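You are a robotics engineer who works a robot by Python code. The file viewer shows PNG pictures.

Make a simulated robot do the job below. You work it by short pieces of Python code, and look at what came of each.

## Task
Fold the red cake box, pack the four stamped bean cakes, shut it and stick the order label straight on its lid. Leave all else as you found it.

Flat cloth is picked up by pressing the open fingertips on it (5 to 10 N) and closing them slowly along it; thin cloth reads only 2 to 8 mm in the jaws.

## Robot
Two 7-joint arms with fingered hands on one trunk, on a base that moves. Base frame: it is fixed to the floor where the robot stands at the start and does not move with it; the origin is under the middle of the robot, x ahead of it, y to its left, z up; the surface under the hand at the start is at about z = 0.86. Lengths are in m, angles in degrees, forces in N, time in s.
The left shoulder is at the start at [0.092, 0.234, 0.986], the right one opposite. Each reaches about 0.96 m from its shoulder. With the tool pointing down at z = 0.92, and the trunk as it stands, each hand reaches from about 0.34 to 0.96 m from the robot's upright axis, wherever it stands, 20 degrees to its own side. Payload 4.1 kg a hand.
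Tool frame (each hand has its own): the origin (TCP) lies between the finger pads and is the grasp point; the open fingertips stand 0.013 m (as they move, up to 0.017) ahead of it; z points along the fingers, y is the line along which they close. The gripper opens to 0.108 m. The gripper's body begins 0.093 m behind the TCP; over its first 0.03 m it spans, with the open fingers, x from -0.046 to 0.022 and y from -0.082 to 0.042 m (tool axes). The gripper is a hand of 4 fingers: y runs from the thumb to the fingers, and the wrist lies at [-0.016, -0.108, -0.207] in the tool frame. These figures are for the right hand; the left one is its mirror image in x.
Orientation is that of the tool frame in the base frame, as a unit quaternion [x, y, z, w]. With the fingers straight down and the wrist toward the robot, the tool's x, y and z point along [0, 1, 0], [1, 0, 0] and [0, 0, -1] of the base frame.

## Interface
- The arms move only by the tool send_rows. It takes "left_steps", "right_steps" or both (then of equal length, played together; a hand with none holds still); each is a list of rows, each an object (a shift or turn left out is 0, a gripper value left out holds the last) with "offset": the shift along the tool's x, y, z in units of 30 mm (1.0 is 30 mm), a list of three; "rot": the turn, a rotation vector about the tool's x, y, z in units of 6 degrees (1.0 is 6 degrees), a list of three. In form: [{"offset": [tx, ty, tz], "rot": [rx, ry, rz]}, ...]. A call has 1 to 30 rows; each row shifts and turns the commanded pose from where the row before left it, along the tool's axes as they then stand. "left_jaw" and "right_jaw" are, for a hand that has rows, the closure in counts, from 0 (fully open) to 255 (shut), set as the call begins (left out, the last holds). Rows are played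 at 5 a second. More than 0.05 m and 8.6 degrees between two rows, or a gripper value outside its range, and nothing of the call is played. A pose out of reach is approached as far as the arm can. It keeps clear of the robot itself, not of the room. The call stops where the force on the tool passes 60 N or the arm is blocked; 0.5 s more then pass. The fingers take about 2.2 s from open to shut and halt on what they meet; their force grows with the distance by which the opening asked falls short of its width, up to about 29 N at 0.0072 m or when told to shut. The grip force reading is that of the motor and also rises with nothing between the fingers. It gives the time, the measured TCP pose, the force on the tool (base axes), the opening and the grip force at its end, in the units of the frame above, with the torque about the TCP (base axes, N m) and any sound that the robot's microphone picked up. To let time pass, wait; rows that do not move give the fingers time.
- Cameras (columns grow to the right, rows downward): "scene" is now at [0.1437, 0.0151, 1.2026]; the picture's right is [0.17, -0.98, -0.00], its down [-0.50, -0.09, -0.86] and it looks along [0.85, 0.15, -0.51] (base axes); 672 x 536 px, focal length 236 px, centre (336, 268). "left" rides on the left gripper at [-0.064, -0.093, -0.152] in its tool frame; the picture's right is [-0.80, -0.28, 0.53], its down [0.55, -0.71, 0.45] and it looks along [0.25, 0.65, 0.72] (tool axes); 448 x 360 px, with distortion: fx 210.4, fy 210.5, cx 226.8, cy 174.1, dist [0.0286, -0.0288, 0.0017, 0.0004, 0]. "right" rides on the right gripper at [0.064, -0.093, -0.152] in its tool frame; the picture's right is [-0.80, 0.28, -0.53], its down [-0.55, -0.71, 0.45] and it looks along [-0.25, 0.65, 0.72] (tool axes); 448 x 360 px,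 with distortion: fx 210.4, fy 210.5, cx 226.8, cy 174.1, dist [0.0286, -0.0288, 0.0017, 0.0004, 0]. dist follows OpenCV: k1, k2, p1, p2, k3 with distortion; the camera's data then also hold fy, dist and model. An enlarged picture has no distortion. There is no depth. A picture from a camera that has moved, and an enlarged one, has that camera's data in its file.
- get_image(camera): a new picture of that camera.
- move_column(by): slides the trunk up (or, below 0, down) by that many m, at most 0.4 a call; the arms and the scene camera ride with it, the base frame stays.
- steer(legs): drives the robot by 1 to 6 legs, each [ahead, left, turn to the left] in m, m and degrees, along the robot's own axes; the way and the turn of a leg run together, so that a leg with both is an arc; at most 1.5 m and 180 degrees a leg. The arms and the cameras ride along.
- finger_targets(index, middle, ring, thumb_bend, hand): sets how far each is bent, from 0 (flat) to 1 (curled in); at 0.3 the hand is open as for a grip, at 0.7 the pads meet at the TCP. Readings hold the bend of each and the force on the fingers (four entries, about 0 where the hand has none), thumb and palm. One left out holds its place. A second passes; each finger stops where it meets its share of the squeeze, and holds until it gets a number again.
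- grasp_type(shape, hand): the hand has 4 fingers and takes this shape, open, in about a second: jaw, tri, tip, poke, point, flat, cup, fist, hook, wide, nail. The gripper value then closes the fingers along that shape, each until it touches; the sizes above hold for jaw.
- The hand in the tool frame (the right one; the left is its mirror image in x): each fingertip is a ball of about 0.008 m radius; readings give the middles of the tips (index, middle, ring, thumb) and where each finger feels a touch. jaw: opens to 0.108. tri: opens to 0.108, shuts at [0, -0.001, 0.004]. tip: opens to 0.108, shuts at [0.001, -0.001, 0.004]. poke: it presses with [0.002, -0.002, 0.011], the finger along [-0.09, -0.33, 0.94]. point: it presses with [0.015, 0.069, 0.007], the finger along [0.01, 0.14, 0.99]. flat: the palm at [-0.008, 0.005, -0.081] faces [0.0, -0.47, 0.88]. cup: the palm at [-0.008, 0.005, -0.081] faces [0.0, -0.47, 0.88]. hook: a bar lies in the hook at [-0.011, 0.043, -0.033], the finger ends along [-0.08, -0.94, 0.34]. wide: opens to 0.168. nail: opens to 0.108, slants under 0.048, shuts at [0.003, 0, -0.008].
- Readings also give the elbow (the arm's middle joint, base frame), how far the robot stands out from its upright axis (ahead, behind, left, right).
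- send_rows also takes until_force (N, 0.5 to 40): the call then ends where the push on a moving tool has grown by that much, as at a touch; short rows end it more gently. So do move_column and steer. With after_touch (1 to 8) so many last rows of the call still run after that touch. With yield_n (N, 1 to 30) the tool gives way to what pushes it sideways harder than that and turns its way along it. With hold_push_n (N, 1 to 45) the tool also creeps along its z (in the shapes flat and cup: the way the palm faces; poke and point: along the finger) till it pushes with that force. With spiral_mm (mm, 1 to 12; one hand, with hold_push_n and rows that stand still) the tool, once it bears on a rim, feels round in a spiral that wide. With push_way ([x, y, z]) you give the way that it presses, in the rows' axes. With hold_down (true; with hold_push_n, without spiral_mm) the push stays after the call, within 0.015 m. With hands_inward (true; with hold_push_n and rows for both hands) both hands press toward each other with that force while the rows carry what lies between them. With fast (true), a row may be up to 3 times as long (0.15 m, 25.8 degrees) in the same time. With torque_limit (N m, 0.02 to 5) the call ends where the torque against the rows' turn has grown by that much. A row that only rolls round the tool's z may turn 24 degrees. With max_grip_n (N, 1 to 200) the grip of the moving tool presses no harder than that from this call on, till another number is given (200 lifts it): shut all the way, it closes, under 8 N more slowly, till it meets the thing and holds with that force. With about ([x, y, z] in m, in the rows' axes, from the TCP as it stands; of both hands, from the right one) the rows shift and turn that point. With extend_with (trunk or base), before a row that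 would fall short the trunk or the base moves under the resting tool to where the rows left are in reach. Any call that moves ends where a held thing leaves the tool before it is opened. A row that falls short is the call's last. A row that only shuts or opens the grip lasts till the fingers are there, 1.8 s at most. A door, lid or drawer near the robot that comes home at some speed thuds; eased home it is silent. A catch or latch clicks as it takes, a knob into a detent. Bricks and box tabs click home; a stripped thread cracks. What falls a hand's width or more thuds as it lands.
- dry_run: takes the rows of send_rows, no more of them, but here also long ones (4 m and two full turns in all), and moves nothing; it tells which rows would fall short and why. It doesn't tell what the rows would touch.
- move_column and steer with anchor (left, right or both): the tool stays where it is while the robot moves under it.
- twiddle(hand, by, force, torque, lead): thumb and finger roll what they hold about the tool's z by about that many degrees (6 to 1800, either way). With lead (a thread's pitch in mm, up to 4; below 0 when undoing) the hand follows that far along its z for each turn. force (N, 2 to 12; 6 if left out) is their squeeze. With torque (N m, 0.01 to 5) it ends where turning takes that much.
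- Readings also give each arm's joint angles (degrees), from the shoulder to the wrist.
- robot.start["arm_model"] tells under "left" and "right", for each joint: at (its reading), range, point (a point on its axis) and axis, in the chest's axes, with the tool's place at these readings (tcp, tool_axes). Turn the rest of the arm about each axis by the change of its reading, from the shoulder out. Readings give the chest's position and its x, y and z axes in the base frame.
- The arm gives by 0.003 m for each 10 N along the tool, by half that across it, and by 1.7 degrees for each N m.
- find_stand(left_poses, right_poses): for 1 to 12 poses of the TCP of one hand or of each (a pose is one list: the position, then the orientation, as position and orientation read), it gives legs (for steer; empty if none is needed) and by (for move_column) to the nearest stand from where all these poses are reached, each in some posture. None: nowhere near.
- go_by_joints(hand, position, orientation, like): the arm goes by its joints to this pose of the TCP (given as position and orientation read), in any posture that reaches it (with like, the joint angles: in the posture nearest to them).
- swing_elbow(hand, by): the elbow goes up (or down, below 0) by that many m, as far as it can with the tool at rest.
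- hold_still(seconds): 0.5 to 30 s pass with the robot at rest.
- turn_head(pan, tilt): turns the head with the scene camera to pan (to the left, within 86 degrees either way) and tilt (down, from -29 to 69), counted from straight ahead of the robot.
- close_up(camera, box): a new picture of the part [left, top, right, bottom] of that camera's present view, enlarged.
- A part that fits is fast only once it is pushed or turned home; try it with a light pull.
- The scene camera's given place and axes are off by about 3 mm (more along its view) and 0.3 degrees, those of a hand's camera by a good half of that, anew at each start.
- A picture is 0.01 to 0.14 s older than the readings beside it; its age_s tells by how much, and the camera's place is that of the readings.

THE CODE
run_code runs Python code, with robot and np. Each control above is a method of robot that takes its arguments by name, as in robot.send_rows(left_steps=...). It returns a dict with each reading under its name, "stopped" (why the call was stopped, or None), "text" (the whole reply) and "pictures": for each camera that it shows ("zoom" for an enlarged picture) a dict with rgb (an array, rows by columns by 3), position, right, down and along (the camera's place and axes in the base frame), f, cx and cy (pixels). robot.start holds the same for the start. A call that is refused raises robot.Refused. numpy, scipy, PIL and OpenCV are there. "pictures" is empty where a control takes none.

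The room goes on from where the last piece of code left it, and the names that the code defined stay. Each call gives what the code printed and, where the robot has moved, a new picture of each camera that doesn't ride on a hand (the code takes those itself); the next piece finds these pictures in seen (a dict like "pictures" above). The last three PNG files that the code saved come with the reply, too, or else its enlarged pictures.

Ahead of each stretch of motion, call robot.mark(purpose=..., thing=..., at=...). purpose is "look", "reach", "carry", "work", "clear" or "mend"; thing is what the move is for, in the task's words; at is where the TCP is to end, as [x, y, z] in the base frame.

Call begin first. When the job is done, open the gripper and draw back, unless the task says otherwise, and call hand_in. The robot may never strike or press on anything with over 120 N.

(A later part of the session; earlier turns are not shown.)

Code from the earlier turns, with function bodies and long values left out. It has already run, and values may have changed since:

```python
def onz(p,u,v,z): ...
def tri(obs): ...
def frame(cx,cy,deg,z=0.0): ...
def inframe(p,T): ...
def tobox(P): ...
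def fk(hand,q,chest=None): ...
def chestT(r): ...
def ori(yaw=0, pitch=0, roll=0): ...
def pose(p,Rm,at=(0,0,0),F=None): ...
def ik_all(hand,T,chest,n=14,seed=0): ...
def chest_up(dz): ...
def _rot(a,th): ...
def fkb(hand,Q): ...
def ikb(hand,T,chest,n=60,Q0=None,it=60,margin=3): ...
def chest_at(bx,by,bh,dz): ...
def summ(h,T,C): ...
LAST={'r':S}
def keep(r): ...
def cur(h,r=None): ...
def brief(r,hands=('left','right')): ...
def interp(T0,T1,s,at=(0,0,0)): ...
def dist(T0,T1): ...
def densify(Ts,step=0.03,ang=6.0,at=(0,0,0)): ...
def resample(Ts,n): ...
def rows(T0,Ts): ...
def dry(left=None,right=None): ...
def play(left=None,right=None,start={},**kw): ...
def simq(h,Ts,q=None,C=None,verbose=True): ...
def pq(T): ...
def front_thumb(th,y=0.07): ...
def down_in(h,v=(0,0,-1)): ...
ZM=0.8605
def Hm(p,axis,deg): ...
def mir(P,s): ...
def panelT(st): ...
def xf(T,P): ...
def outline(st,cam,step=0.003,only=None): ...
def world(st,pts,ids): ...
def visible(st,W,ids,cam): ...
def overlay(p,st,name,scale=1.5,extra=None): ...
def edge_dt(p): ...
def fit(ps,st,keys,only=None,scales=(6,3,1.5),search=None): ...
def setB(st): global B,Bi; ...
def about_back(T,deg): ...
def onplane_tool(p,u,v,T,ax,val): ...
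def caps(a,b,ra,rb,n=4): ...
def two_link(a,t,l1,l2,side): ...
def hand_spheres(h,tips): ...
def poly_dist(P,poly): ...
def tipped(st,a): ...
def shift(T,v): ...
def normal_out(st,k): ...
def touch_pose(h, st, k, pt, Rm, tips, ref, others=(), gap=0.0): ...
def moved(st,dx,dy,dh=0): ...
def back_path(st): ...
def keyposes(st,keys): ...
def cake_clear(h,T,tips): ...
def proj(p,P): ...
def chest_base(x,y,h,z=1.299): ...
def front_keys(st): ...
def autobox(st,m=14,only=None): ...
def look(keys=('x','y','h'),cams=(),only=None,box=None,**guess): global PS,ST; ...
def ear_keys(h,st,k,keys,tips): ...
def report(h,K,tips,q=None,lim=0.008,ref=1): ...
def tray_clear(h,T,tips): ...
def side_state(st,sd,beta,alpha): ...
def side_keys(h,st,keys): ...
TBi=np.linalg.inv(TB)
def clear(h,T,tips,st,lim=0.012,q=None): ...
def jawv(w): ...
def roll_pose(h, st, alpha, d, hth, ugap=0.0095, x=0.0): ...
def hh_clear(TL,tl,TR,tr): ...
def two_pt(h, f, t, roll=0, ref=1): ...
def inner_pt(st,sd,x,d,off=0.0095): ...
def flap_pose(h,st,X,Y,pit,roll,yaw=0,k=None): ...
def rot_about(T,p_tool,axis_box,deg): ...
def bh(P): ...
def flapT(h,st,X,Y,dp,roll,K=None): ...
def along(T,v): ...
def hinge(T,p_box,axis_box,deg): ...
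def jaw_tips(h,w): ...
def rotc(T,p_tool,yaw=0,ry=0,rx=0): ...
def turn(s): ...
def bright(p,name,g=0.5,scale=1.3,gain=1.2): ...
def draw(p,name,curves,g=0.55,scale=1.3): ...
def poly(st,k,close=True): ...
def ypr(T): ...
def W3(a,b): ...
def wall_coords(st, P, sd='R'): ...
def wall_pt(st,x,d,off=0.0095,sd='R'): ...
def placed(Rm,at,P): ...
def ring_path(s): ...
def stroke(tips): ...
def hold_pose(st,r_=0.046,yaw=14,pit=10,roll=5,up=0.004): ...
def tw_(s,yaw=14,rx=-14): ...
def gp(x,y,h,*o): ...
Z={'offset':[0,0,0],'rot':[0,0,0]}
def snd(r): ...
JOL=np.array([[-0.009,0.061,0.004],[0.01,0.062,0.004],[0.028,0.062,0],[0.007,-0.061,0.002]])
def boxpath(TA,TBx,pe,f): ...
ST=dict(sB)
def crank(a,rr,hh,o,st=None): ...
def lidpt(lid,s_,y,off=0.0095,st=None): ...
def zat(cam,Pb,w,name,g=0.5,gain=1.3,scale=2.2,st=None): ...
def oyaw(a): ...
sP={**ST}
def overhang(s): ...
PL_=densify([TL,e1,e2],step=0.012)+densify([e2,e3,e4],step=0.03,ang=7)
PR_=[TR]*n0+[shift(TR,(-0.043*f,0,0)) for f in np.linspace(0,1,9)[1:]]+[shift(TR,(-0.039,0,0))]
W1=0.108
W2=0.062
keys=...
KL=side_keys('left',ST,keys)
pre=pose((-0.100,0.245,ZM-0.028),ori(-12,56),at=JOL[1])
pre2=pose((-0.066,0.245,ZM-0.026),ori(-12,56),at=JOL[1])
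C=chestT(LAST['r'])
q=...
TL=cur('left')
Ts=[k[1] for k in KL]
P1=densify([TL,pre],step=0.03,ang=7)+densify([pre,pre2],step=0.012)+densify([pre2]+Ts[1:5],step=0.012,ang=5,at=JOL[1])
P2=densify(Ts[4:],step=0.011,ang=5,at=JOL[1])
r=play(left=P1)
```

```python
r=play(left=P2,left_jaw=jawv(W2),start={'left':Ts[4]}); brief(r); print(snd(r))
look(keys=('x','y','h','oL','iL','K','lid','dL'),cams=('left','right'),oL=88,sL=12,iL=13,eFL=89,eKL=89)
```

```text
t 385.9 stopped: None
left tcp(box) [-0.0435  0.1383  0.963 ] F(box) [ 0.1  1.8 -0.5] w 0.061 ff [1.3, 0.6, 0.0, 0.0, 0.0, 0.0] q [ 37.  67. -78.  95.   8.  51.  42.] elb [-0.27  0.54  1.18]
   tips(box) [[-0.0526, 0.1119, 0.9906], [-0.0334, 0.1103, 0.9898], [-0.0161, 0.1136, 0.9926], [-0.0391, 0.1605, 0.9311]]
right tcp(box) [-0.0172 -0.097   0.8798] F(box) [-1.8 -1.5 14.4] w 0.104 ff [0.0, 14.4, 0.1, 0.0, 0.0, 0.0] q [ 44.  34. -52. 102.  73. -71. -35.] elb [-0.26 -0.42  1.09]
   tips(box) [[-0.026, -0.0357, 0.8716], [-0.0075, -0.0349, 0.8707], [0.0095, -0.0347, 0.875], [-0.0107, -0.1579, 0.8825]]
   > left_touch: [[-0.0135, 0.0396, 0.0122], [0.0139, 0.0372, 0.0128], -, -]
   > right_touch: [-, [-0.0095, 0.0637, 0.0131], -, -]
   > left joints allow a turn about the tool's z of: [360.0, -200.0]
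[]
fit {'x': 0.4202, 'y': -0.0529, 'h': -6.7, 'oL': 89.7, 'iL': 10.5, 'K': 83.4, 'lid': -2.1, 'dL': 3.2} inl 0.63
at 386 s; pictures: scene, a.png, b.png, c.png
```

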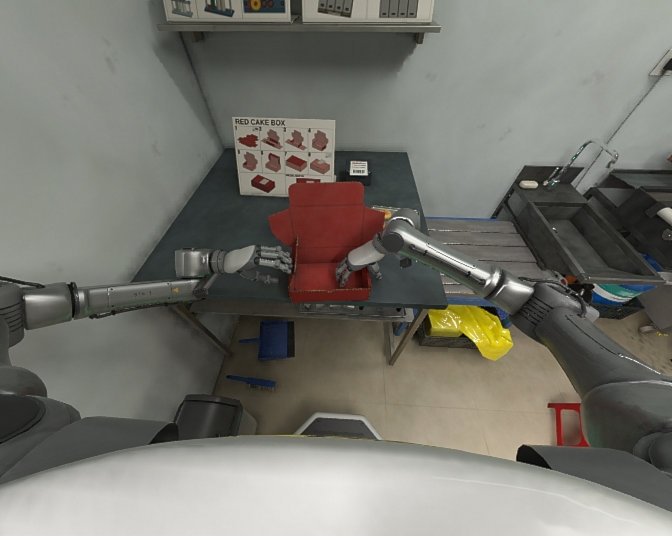

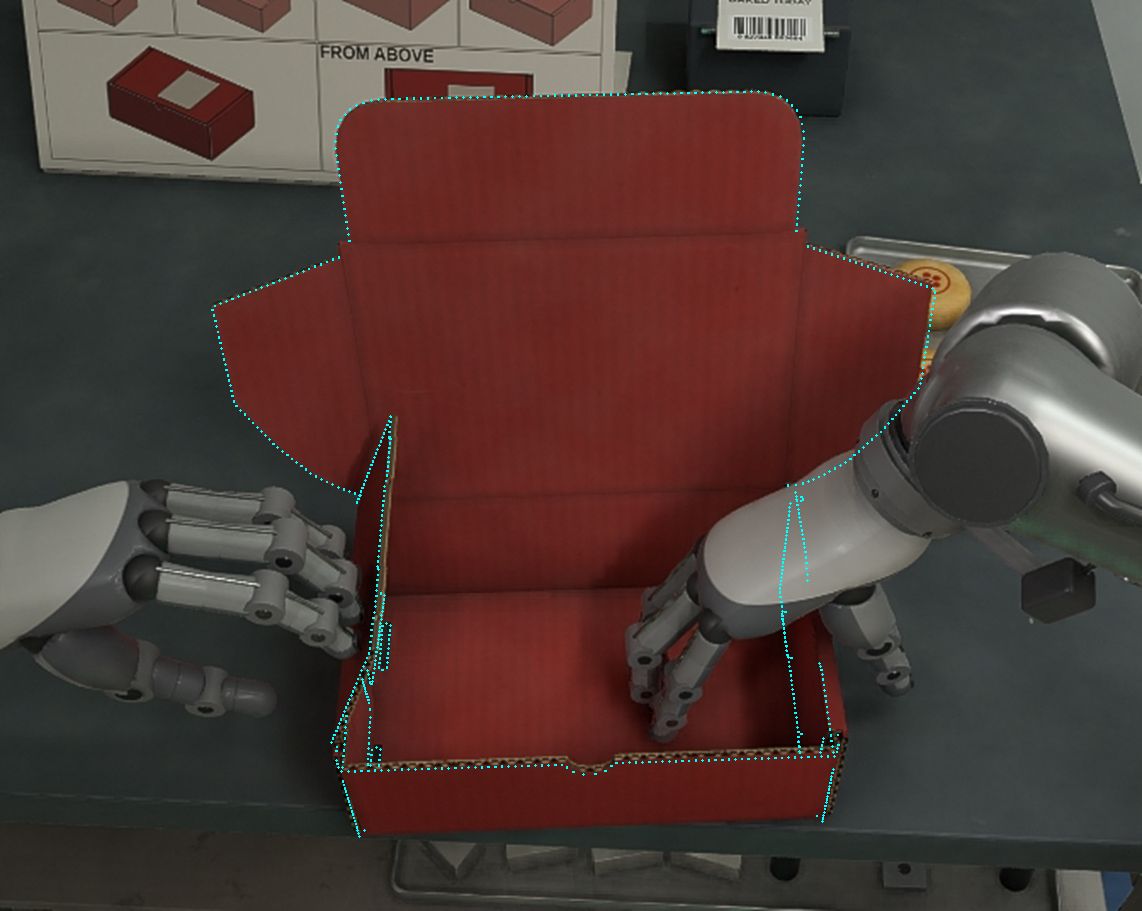

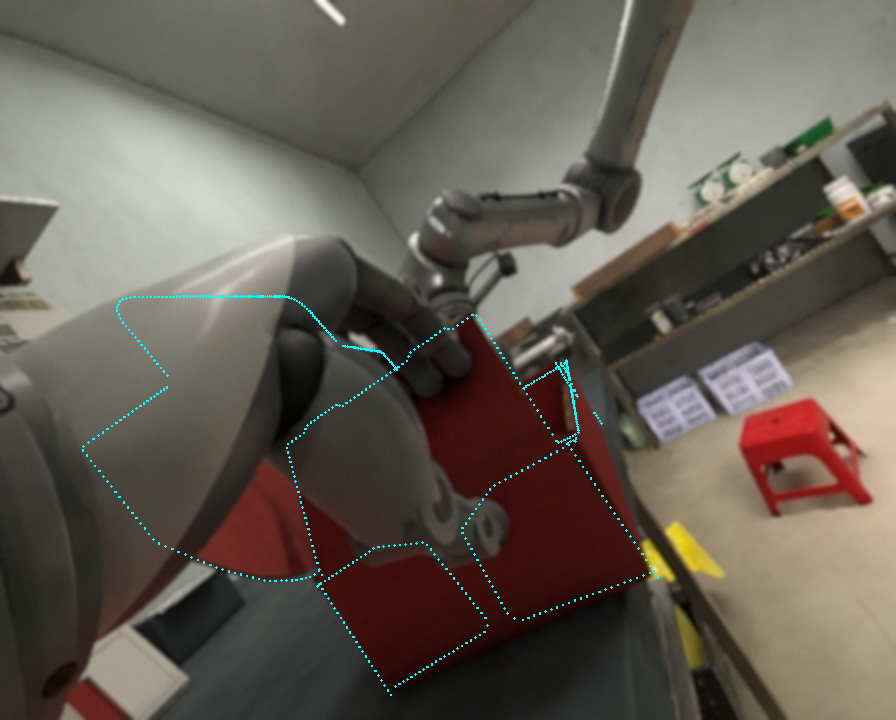

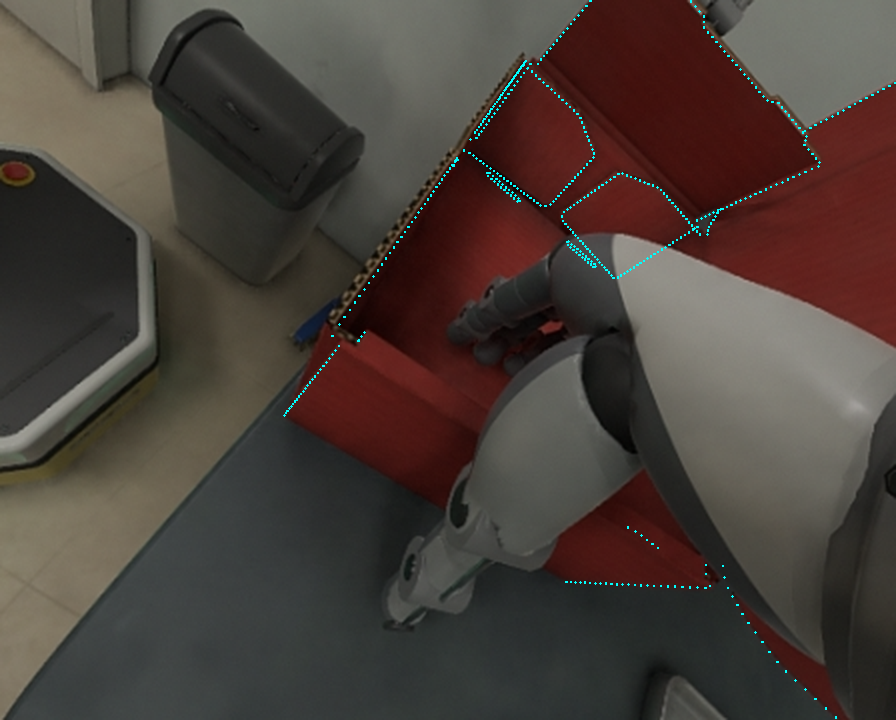

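```python
ST.update(oL=90,K=84.5,lid=-3)
XL=-0.033
def rollL(alpha,d,w,ugap=0.0105,pmax=51):
    a=np.radians(alpha); c2=np.array([-0.0065*np.sin(a/2),0.074+0.0065*np.cos(a/2)])
    f=c2+d*np.array([-np.sin(a),np.cos(a)])+0.0095*np.array([np.cos(a),np.sin(a)])
    tj=jaw_tips('left',w); D=tj[1][1]-tj[3][1]
    pit=min(pmax,np.degrees(np.arccos(min(1,(ugap-f[0])/D))))
    return pose([XL,0.118+f[0],ZM+f[1]],ori(-90,pit),at=tj[1]),pit
TL=cur('left'); print(wall_coords(ST,xf(TL,np.array(LAST['r']['left_fingertips'][:3])),sd='L'))
RS=[]; q=LAST['r']['left_joint angles']; TR=cur('right'); trr=np.array(LAST['r']['right_fingertips'])
for al,d in ((34,.049),(45,.049),(56,.050),(67,.050),(78,.051),(88,.052),(97,.053),(106,.053)):
    T,pit=rollL(al,d,W2); RS.append(T); s=side_state(ST,'L',90,al); tj=jaw_tips('left',W2)
    Q,el=ikb('left',T,C,Q0=[q]); q=Q[0] if len(Q) else q
    print(al,round(pit),bh(xf(T,tj[1])).round(3),bh(xf(T,tj[3])).round(3),Q.round().tolist(),np.round(el,2).tolist(),clear('left',T,tj,s,0.006,q=q),hh_clear(T,tj,TR,trr)[0])
```

```text
[[-0.0523  0.0483  0.0133]
 [-0.0331  0.0481  0.0117]
 [-0.0158  0.0494  0.016 ]]
34 51 [-0.033  0.097  0.126] [-0.039  0.147  0.067] [[38.0, 65.0, -78.0, 93.0, 9.0, 52.0, 42.0]] [[0.22, 0.5, 1.17]] [(0, 'iL', 'index tip'), (0, 'iL', 'middle tip'), (4, 'iL', 'ring tip')] 0.127
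45 51 [-0.033  0.088  0.121] [-0.039  0.138  0.062] [[38.0, 63.0, -78.0, 93.0, 8.0, 51.0, 42.0]] [[0.22, 0.5, 1.17]] [(0, 'iL', 'index tip'), (0, 'iL', 'middle tip'), (4, 'iL', 'ring tip')] 0.117
56 50 [-0.033  0.079  0.116] [-0.039  0.13   0.057] [[38.0, 63.0, -79.0, 93.0, 8.0, 49.0, 42.0]] [[0.22, 0.49, 1.16]] [(0, 'iL', 'index tip'), (0, 'iL', 'middle tip'), (2, 'oL', 'thumb tip'), (4, 'eFL', 'thumb tip'), (4, 'iL', 'ring tip')] 0.107
67 44 [-0.033  0.072  0.108] [-0.039  0.13   0.055] [[41.0, 64.0, -81.0, 96.0, 5.0, 43.0, 45.0]] [[0.23, 0.49, 1.18]] [(0, 'iL', 'index tip'), (0, 'iL', 'middle tip'), (2, 'oL', 'thumb tip'), (4, 'eFL', 'thumb tip'), (4, 'iL', 'ring tip')] 0.098
78 37 [-0.033  0.066  0.099] [-0.039  0.129  0.054] [[46.0, 65.0, -85.0, 98.0, 1.0, 36.0, 50.0]] [[0.24, 0.49, 1.2]] [(0, 'iL', 'index tip'), (0, 'iL', 'middle tip'), (2, 'oL', 'thumb tip'), (4, 'eFL', 'thumb tip'), (4, 'iL', 'ring tip')] 0.089
88 31 [-0.033  0.062  0.09 ] [-0.039  0.129  0.051] [[50.0, 66.0, -89.0, 100.0, -2.0, 32.0, 54.0]] [[0.25, 0.49, 1.22]] [(0, 'iL', 'index tip'), (0, 'iL', 'middle tip'), (2, 'oL', 'thumb tip'), (3, 'iL', 'ring tip'), (4, 'eFL', 'thumb tip')] 0.082
97 27 [-0.033  0.059  0.081] [-0.039  0.129  0.047] [[53.0, 66.0, -92.0, 100.0, -5.0, 29.0, 57.0]] [[0.26, 0.48, 1.23]] [(0, 'iL', 'index tip'), (0, 'iL', 'middle tip'), (2, 'oL', 'thumb tip'), (3, 'iL', 'ring tip'), (4, 'eFL', 'thumb tip')] 0.077
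106 27 [-0.033  0.059  0.072] [-0.039  0.129  0.038] [[52.0, 65.0, -92.0, 99.0, -5.0, 29.0, 56.0]] [[0.26, 0.48, 1.22]] [(0, 'iL', 'index tip'), (0, 'iL', 'middle tip'), (2, 'oL', 'thumb tip'), (3, 'iL', 'ring tip'), (4, 'eFL', 'thumb tip')] 0.075
at 386 s; pictures: none, as the robot has not moved
```

```python
robot.mark(purpose='work',thing='red cake box: roll the left inner wall over the ears',at=RS[-1][:3,3].tolist())
P3=densify([TL]+RS,step=0.008,ang=4,at=jaw_tips('left',W2)[1]); print(len(P3))
r=play(left=P3,until_force=9); brief(r); print(snd(r))
look(keys=('x','y','h','oL','iL','sL','K','lid','F'),cams=('left','right'),oL=88,sL=53,iL=55)
```

```text
15
t 389.6 stopped: None
left tcp(box) [-0.0432  0.0947  0.9204] F(box) [1.2 1.3 2.4] w 0.062 ff [0.0, 1.7, 0.1, 0.1, 0.6, 0.0] q [ 52.  66. -92. 101.  -4.  28.  55.] elb [-0.22  0.51  1.22]
   tips(box) [[-0.0514, 0.0591, 0.9355], [-0.0327, 0.0579, 0.9347], [-0.0159, 0.0606, 0.9387], [-0.0386, 0.1274, 0.8993]]
right tcp(box) [-0.0155 -0.0987  0.8811] F(box) [-0.2 -1.3 12.1] w 0.1036 ff [0.0, 12.8, 0.0, 0.0, 0.0, 0.0] q [ 44.  34. -52. 102.  73. -71. -35.] elb [-0.25 -0.43  1.08]
   tips(box) [[-0.0249, -0.0375, 0.8728], [-0.0067, -0.0373, 0.8737], [0.0105, -0.0361, 0.8762], [-0.0084, -0.1595, 0.8839]]
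   > left_touch: [-, [0.0074, 0.038, 0.013], -, [0.0043, -0.0314, 0.0071]]
   > right_touch: [-, [-0.0098, 0.0652, 0.0113], -, -]
   > left joints allow a turn about the tool's z of: [260.0, -180.0]
[]
fit {'x': 0.4192, 'y': -0.0535, 'h': -6.1, 'oL': 89.6, 'iL': 48.7, 'sL': 53.1, 'K': 80.9, 'lid': 1.0, 'F': 87.3} inl 0.61
at 390 s; pictures: scene, a.png, b.png, c.png
```

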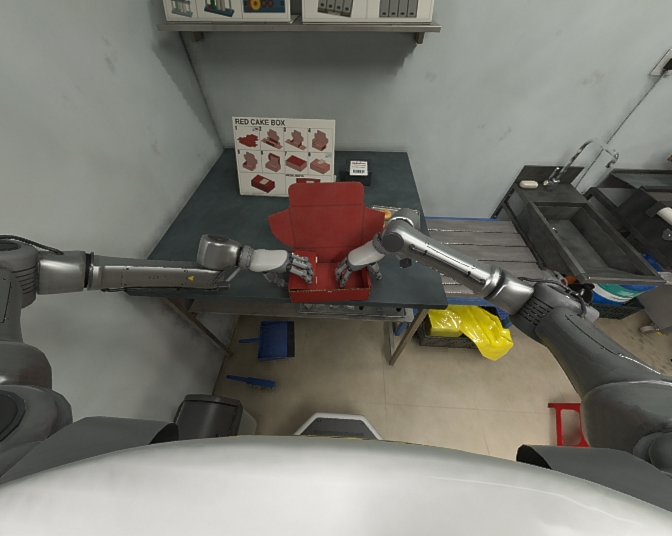

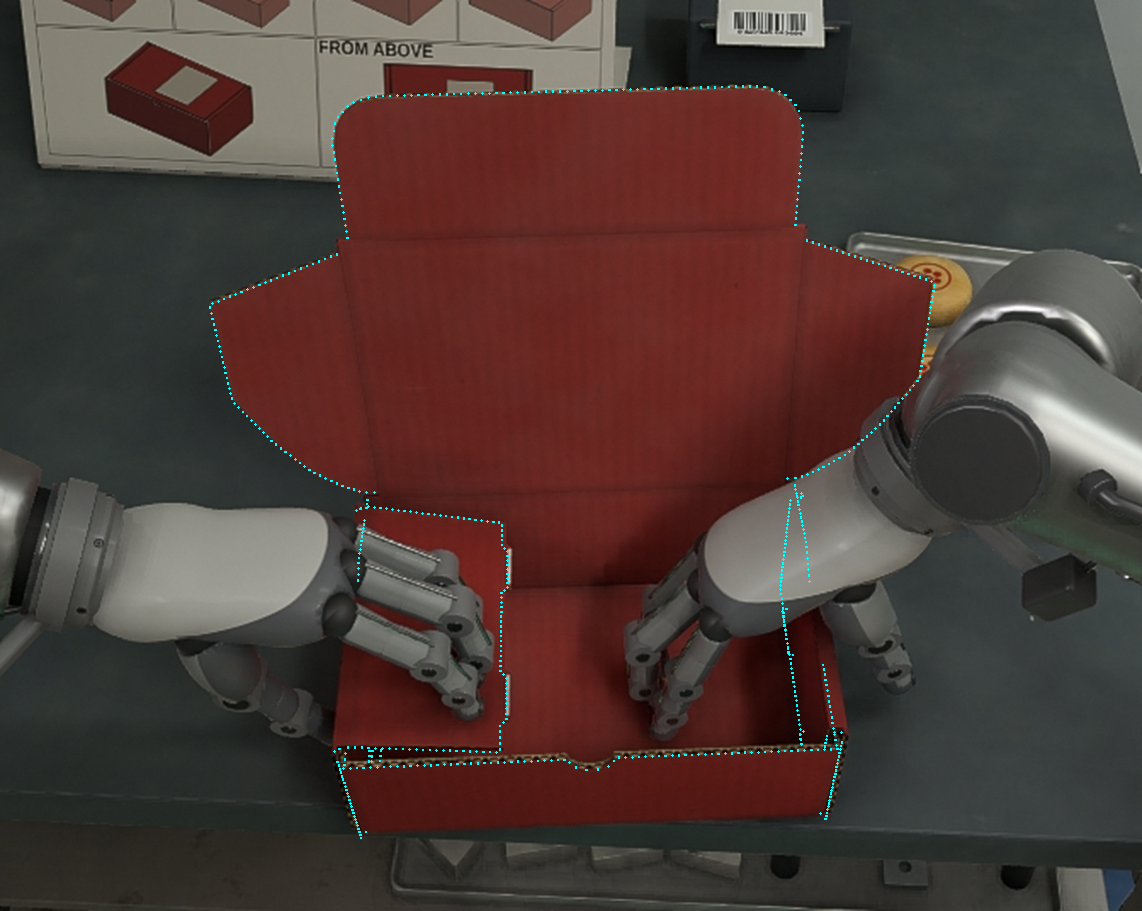

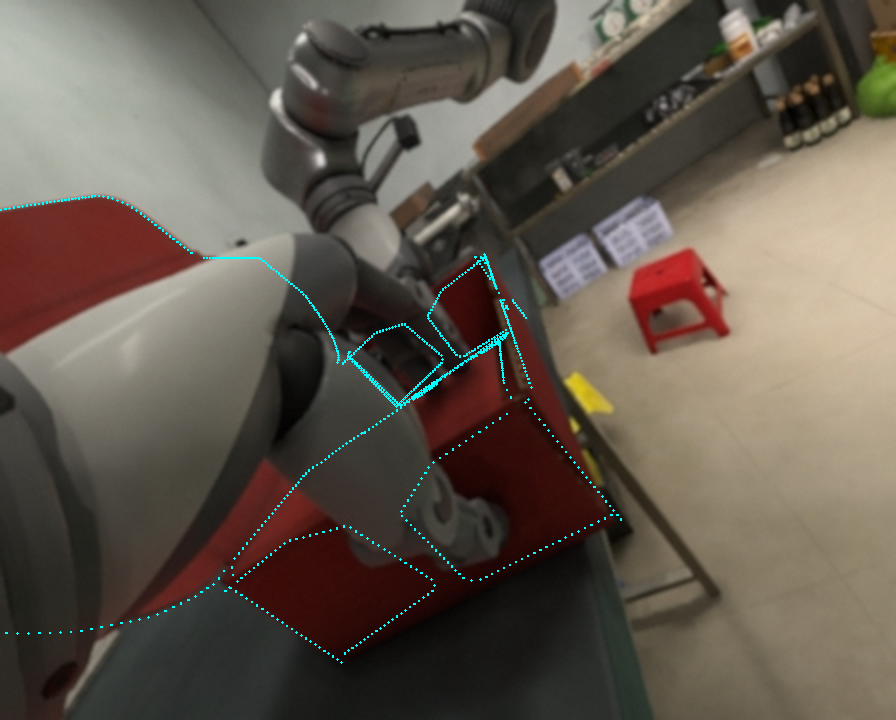

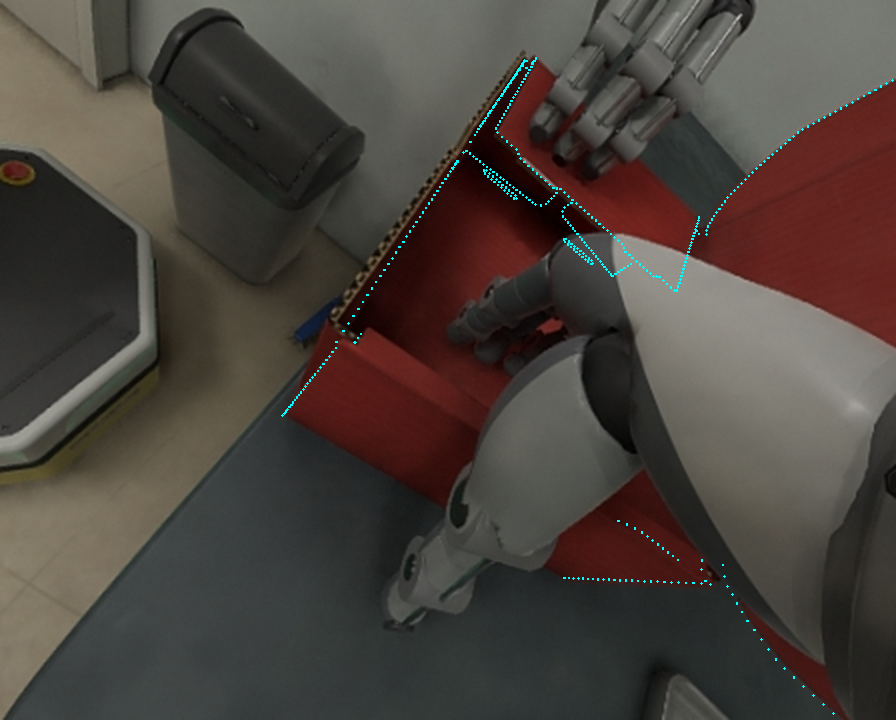

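```python
ST.update(K=84.5,lid=-3,F=86.5,x=0.4203); setB(ST)
R2=[]
for al,d,w in ((114,.053,0.059),(123,.052,0.053),(132,.051,0.046),(140,.050,0.041)):
    T,pit=rollL(al,d,w,ugap=0.0105); R2.append(T); tj=jaw_tips('left',w); print(al,round(pit),bh(xf(T,tj[1])).round(3),bh(xf(T,tj[3])).round(3))
r=play(left=R2+[R2[-1]],start={'left':RS[-1]},left_jaw=jawv(0.041),max_grip_n=200); brief(r); print(snd(r))
look(keys=('x','y','h','oL','iL','K','lid','F'),cams=('left','right'),oL=89,sL=65,iL=75)
```

```text
114 24 [-0.033  0.06   0.065] [-0.04   0.129  0.035]
123 20 [-0.033  0.064  0.057] [-0.04   0.129  0.035]
132 12 [-0.033  0.068  0.05 ] [-0.041  0.129  0.038]
140 12 [-0.033  0.072  0.044] [-0.041  0.129  0.034]
t 391.1 stopped: None
left tcp(box) [-0.042   0.1008  0.9038] F(box) [0.7 0.5 2.7] w 0.0461 ff [1.8, 0.2, 0.8, 0.1, 3.4, 0.1] q [  68.   64. -109.  104.  -12.   17.   69.] elb [-0.17  0.49  1.28]
   tips(box) [[-0.0508, 0.0714, 0.9055], [-0.0314, 0.0699, 0.9067], [-0.0154, 0.0748, 0.9087], [-0.0404, 0.1295, 0.8945]]
right tcp(box) [-0.0166 -0.0979  0.8816] F(box) [-0.3 -1.3 13.8] w 0.1043 ff [0.0, 13.7, 0.0, 0.1, 0.1, 0.0] q [ 44.  34. -52. 102.  73. -71. -34.] elb [-0.26 -0.42  1.08]
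   tips(box) [[-0.0254, -0.0367, 0.8734], [-0.0061, -0.0368, 0.873], [0.01, -0.0356, 0.8768], [-0.0101, -0.1588, 0.8843]]
   > left_touch: [[-0.0091, 0.0234, 0.0086], -, [0.0271, 0.0209, 0.0038], [0.0017, -0.0238, 0.0038]]
   > right_touch: [-, [-0.0095, 0.0652, 0.012], -, -]
   > left joints allow a turn about the tool's z of: [270.0, -160.0]
[]
fit {'x': 0.4192, 'y': -0.0533, 'h': -6.2, 'oL': 90.6, 'iL': 66.0, 'K': 80.5, 'lid': 1.9, 'F': 87.4} inl 0.61
at 391 s; pictures: scene, a.png, b.png, c.png
```

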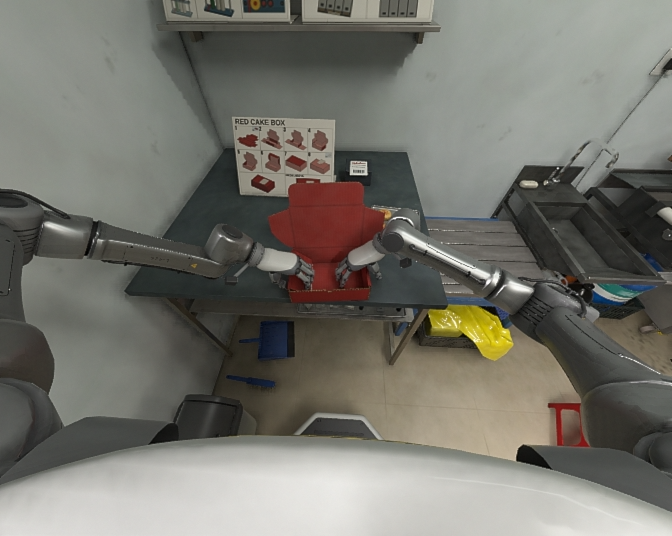

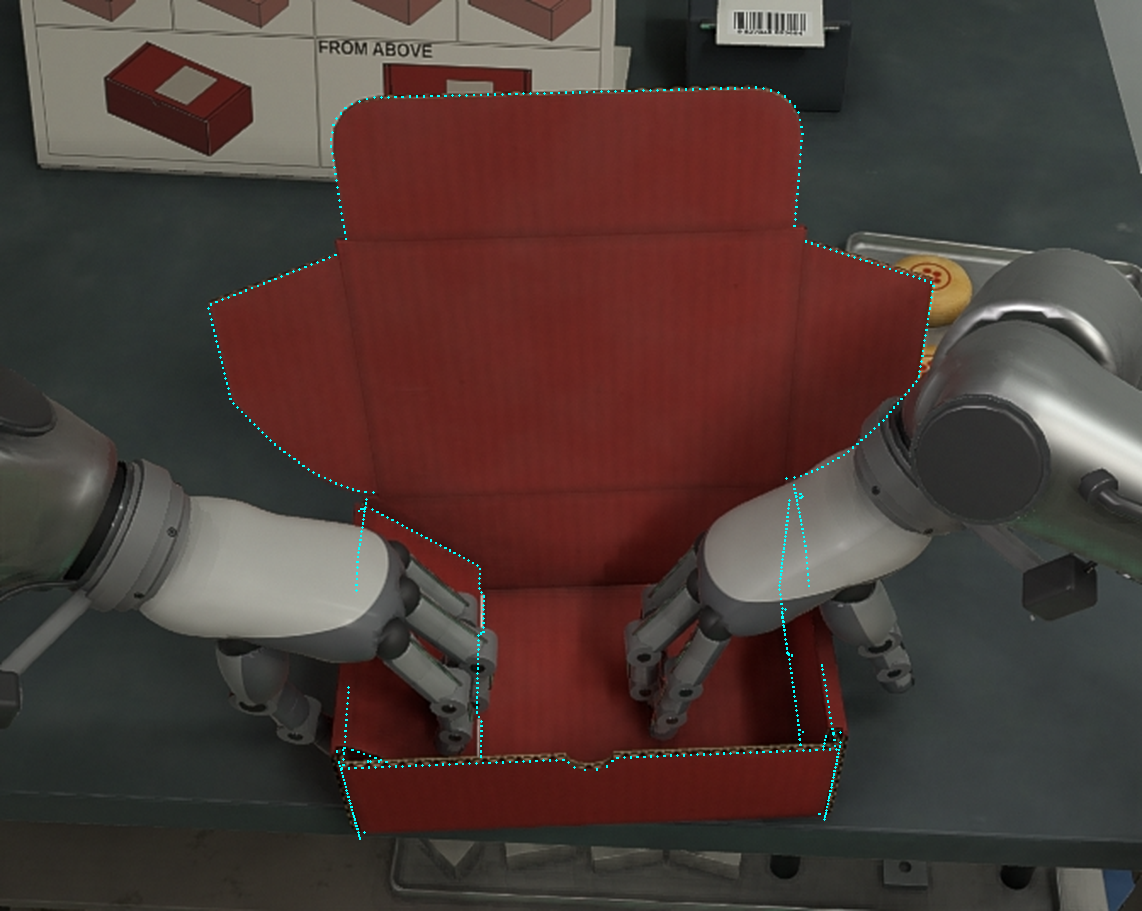

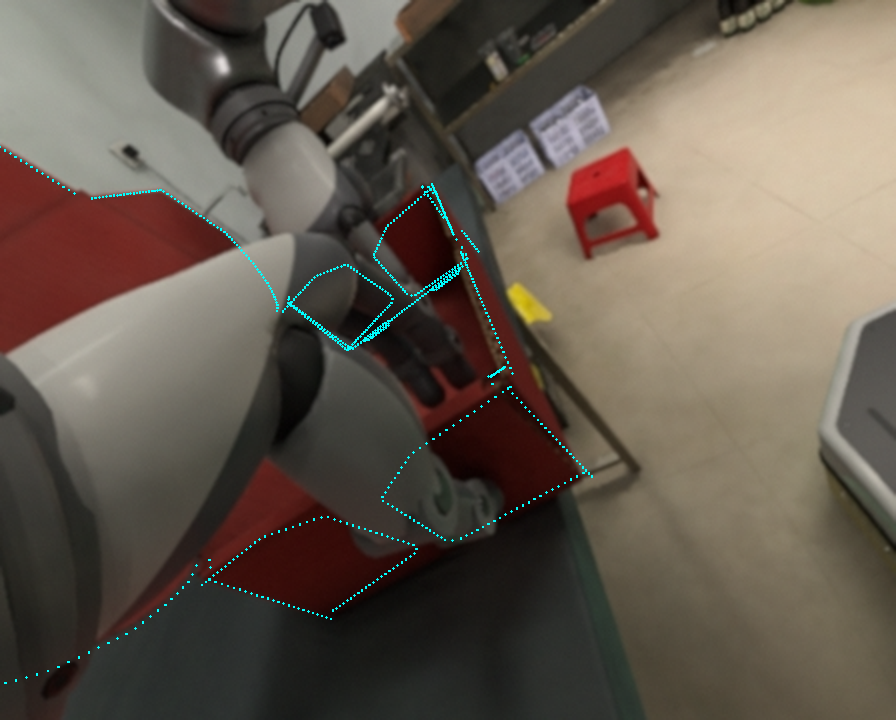

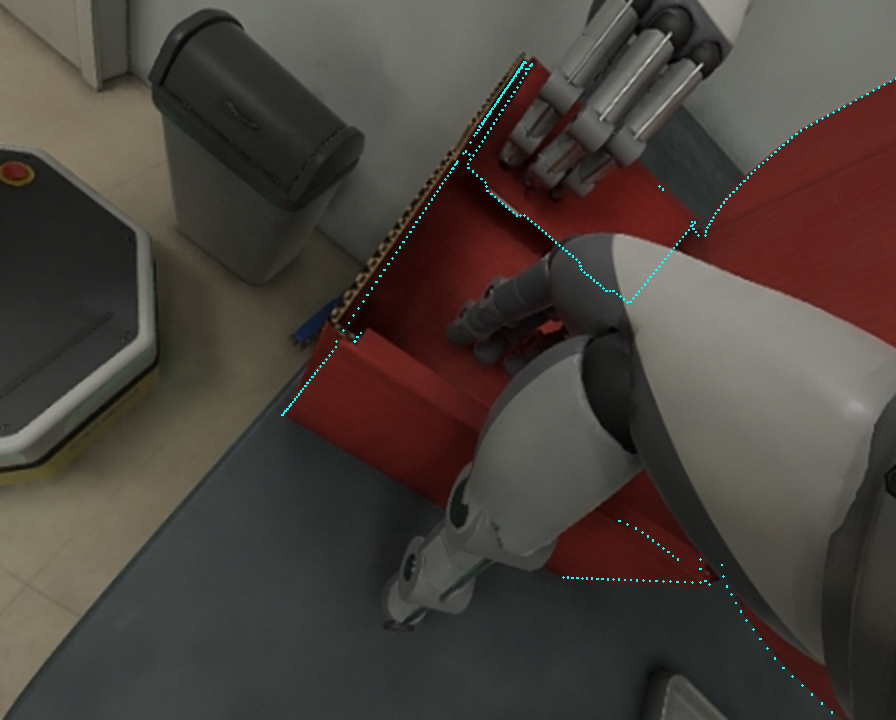

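```python
ST.update(K=84.5,lid=-3,F=86.5,x=0.4203); setB(ST)
Tpin=pose((-0.043,0.1145,ZM+0.038),ori(-90,0))
R3=[interp(R2[-1],Tpin,f) for f in (0.15,0.32,0.5,0.68,0.85,1,1,1,1)]
r=play(left=R3,start={'left':R2[-1]},left_jaw=255,max_grip_n=16); brief(r); print(snd(r))
look(keys=('x','y','h','oL','iL','K','lid','F'),cams=('left','right'),oL=90,sL=70,iL=105)
```

```text
t 393.4 stopped: None
left tcp(box) [-0.0423  0.1115  0.8999] F(box) [ 1.5 -1.1  0.2] w 0.0217 ff [6.9, 3.2, 0.1, 0.0, 9.9, 0.0] q [  83.   60. -126.  105.  -15.   12.   80.] elb [-0.14  0.44  1.33]
   tips(box) [[-0.0511, 0.0956, 0.8958], [-0.0329, 0.0944, 0.8973], [-0.0148, 0.0898, 0.9006], [-0.043, 0.1264, 0.8974]]
right tcp(box) [-0.0165 -0.0968  0.8791] F(box) [-0.7 -0.6 14.8] w 0.1043 ff [0.1, 14.3, 0.0, 0.0, 0.0, 0.1] q [ 44.  34. -52. 102.  73. -71. -34.] elb [-0.26 -0.42  1.08]
   tips(box) [[-0.0253, -0.0355, 0.8709], [-0.006, -0.0356, 0.8705], [0.0101, -0.0344, 0.8743], [-0.0099, -0.1576, 0.8818]]
   > left_mean force: [0.95, 0.05, 0.1]
   > left_touch: [[-0.0095, 0.0103, 0.0055], [0.0089, 0.0119, 0.005], -, [0.0003, -0.0088, 0.0016]]
   > right_mean force: [-1.08, -0.47, 13.26]
   > right_touch: [-, [-0.0094, 0.064, 0.0126], -, -]
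   > left joints allow a turn about the tool's z of: [290.0, -160.0]
[]
fit {'x': 0.4198, 'y': -0.0532, 'h': -6.3, 'oL': 89.6, 'iL': 100.7, 'K': 81.5, 'lid': 0.6, 'F': 86.8} inl 0.60
at 393 s; pictures: scene, a.png, b.png, c.png
```

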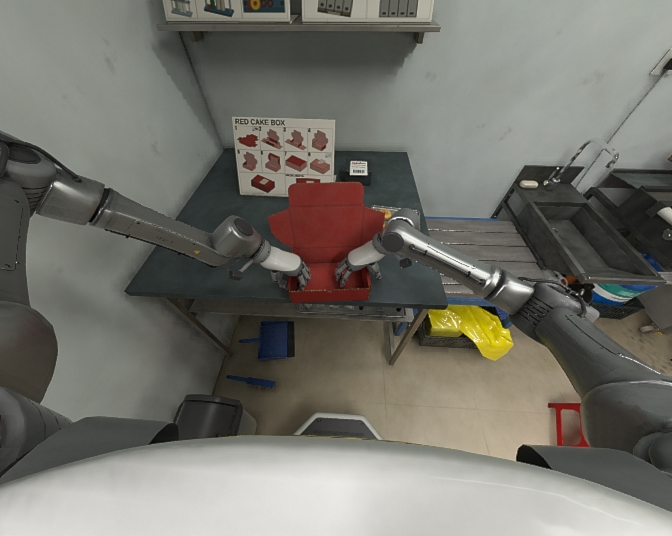

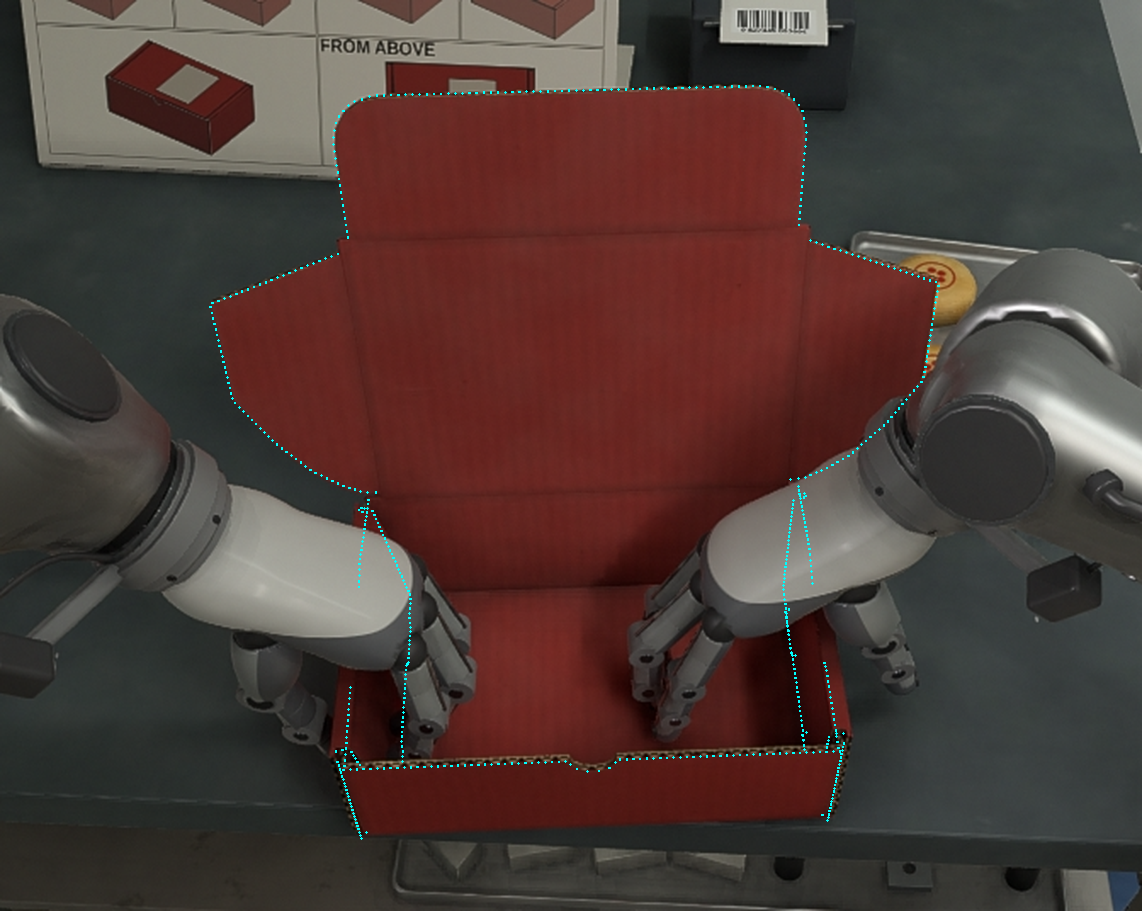

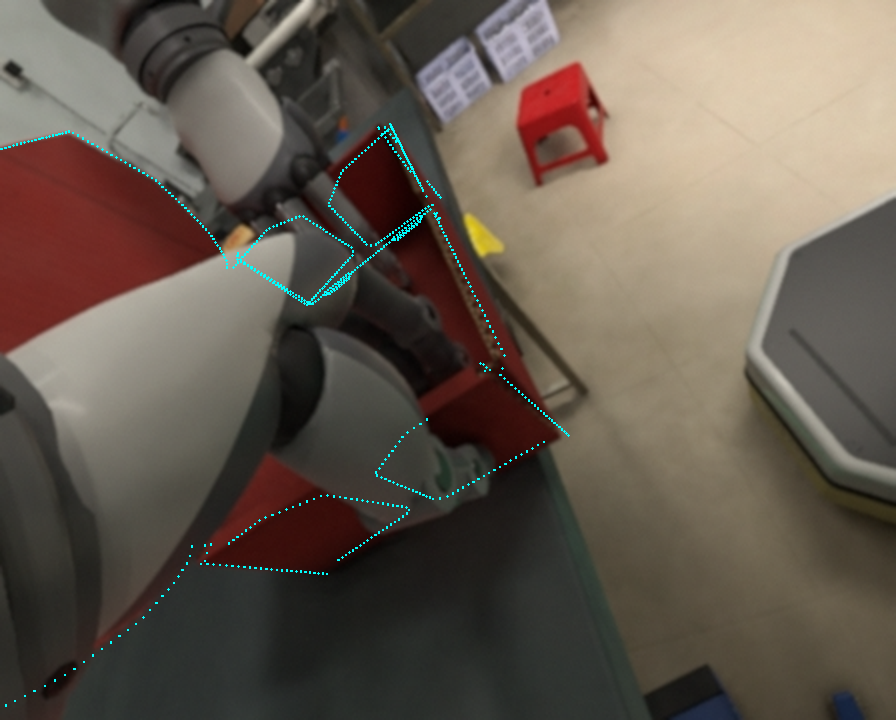

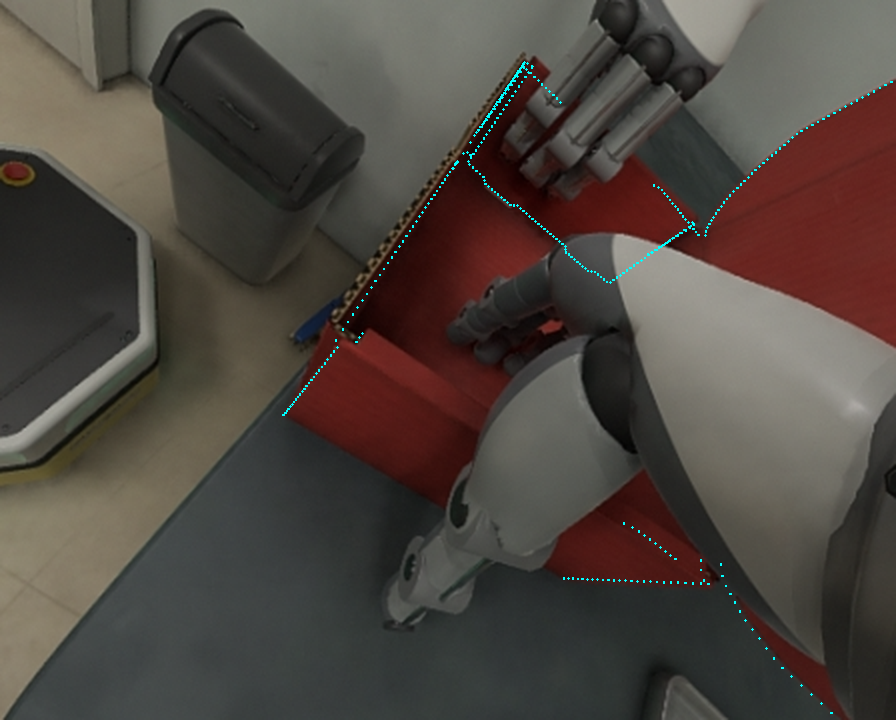

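```python
r=keep(robot.send_rows(left_steps=[Z]*4,left_jaw=255,max_grip_n=200)); brief(r); print(snd(r))
ST.update(K=84.5,lid=-3,F=86.5,x=0.4203); setB(ST)
z1=zat('right',(0.02,0.112,0.035),100,'z1.png')
z2=zat('scene',(0.02,0.112,0.035),50,'z2.png')
```

```text
t 394.7 stopped: None
left tcp(box) [-0.0439  0.1135  0.898 ] F(box) [-0.   4.6  0.7] w 0.0134 ff [9.3, 5.1, 0.4, 0.0, 19.6, 0.1] q [  83.   60. -126.  105.  -15.   12.   80.] elb [-0.14  0.44  1.33]
   tips(box) [[-0.0524, 0.1035, 0.8966], [-0.0353, 0.1036, 0.8962], [-0.0173, 0.1008, 0.9003], [-0.0447, 0.1227, 0.8968]]
right tcp(box) [-0.0157 -0.0963  0.8791] F(box) [-0.5 -1.1 13.2] w 0.1035 ff [0.0, 13.6, 0.0, 0.1, 0.1, 0.0] q [ 44.  34. -52. 102.  73. -71. -34.] elb [-0.26 -0.42  1.08]
   tips(box) [[-0.0247, -0.0351, 0.8709], [-0.0059, -0.0364, 0.8701], [0.0108, -0.0339, 0.8743], [-0.0089, -0.1572, 0.8818]]
   > left_mean force: [0.69, 2.54, 0.22]
   > left_touch: [[-0.0084, 0.0053, 0.0026], [0.0085, 0.0047, 0.0009], [0.0269, 0.0057, -0.0025], [-0.0012, -0.0048, 0.0015]]
   > right_mean force: [-0.77, -0.79, 13.97]
   > right_touch: [-, [-0.009, 0.0635, 0.0131], -, -]
   > left joints allow a turn about the tool's z of: [290.0, -160.0]
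[]
at 395 s; pictures: scene, z1.png, z2.png
```

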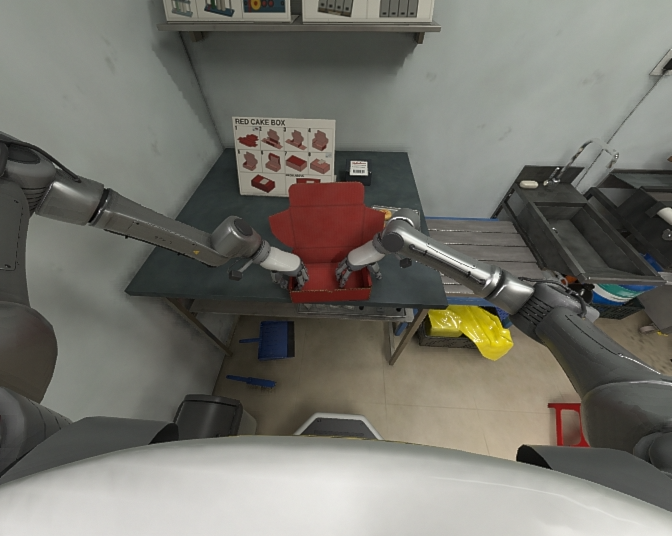

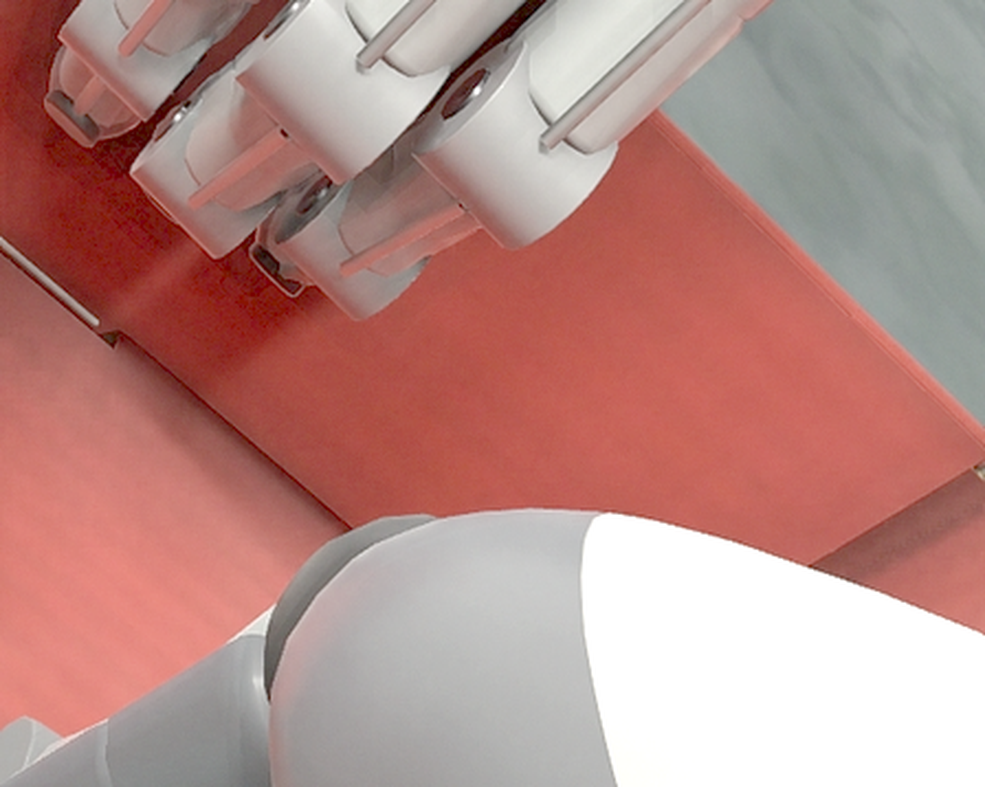

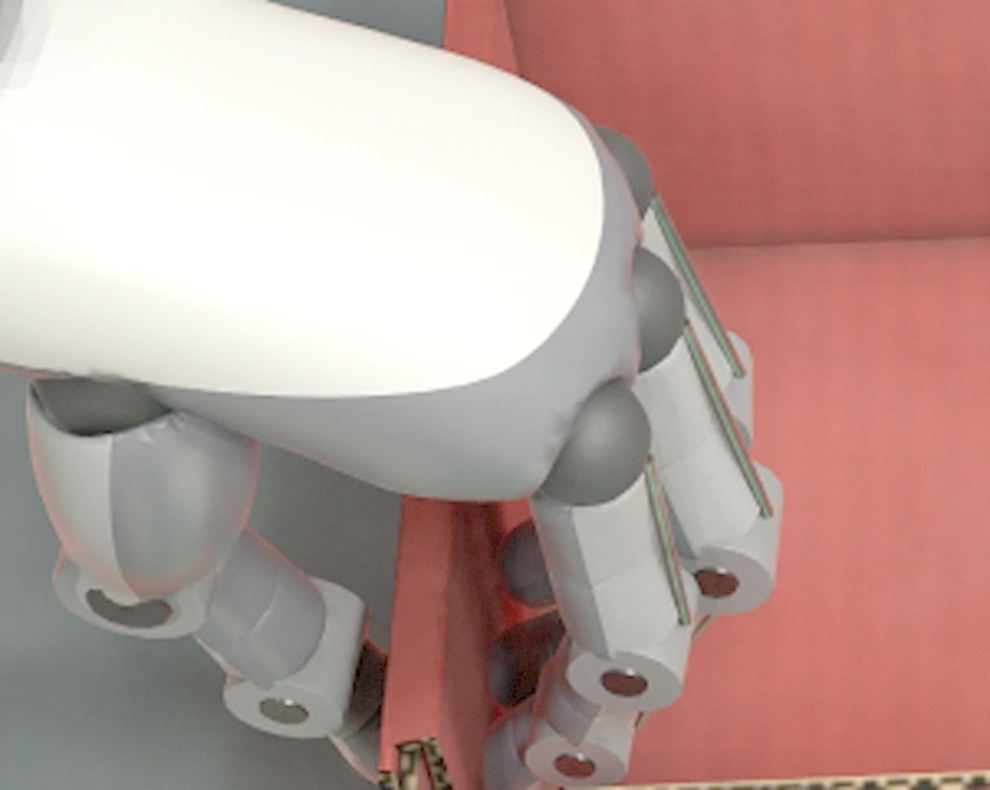

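```python
TL=cur('left'); T1=shift(TL,(0,0.0015,-0.004)); T2=shift(TL,(0,0.0015,-0.022))
robot.mark(purpose='work',thing='red cake box: press the left wall down until the tabs click',at=T2[:3,3].tolist())
r=play(left=densify([TL,T1,T2],step=0.002),until_force=32); brief(r); print(snd(r))
z1=zat('right',(-0.02,0.112,0.02),100,'z1.png')
```

```text
t 397.3 stopped: stopped in row 10 (left hand): the force on the tool changed by as much as was asked; the commanded pose now lies on the row's line, as far along as the tool got
left tcp(box) [-0.0431  0.1156  0.8957] F(box) [1.4 0.5 5.8] w 0.0103 ff [14.9, 7.0, 2.8, 0.0, 25.4, 0.0] q [  82.   60. -126.  104.  -15.   12.   79.] elb [-0.14  0.44  1.33]
   tips(box) [[-0.0497, 0.1054, 0.8934], [-0.0329, 0.1059, 0.8926], [-0.0159, 0.1052, 0.897], [-0.0438, 0.1247, 0.8944]]
right tcp(box) [-0.0145 -0.0981  0.8805] F(box) [ 0.3 -0.8  2.3] w 0.1044 ff [0.0, 2.2, 0.0, 0.0, 0.0, 0.0] q [ 43.  34. -52. 103.  73. -71. -34.] elb [-0.26 -0.42  1.08]
   tips(box) [[-0.0232, -0.0368, 0.8724], [-0.0058, -0.0355, 0.871], [0.0122, -0.0358, 0.8759], [-0.008, -0.159, 0.8831]]
   > left_touch: [[-0.0075, 0.0056, 0.0031], [0.0108, 0.0044, 0.0017], [0.0275, 0.0052, -0.0008], [-0.0013, -0.0037, 0.0011]]
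   > right_touch: [-, [-0.0093, 0.0671, 0.0124], -, -]
   > left joints allow a turn about the tool's z of: [360.0, -160.0]
   > heard: click, click
   > stopped in row 10 (left hand): the force on the tool changed by as much as was asked; the commanded pose now lies on the row's line, as far along as the tool got
['heard: click, click']
at 397 s; pictures: scene, z1.png
```

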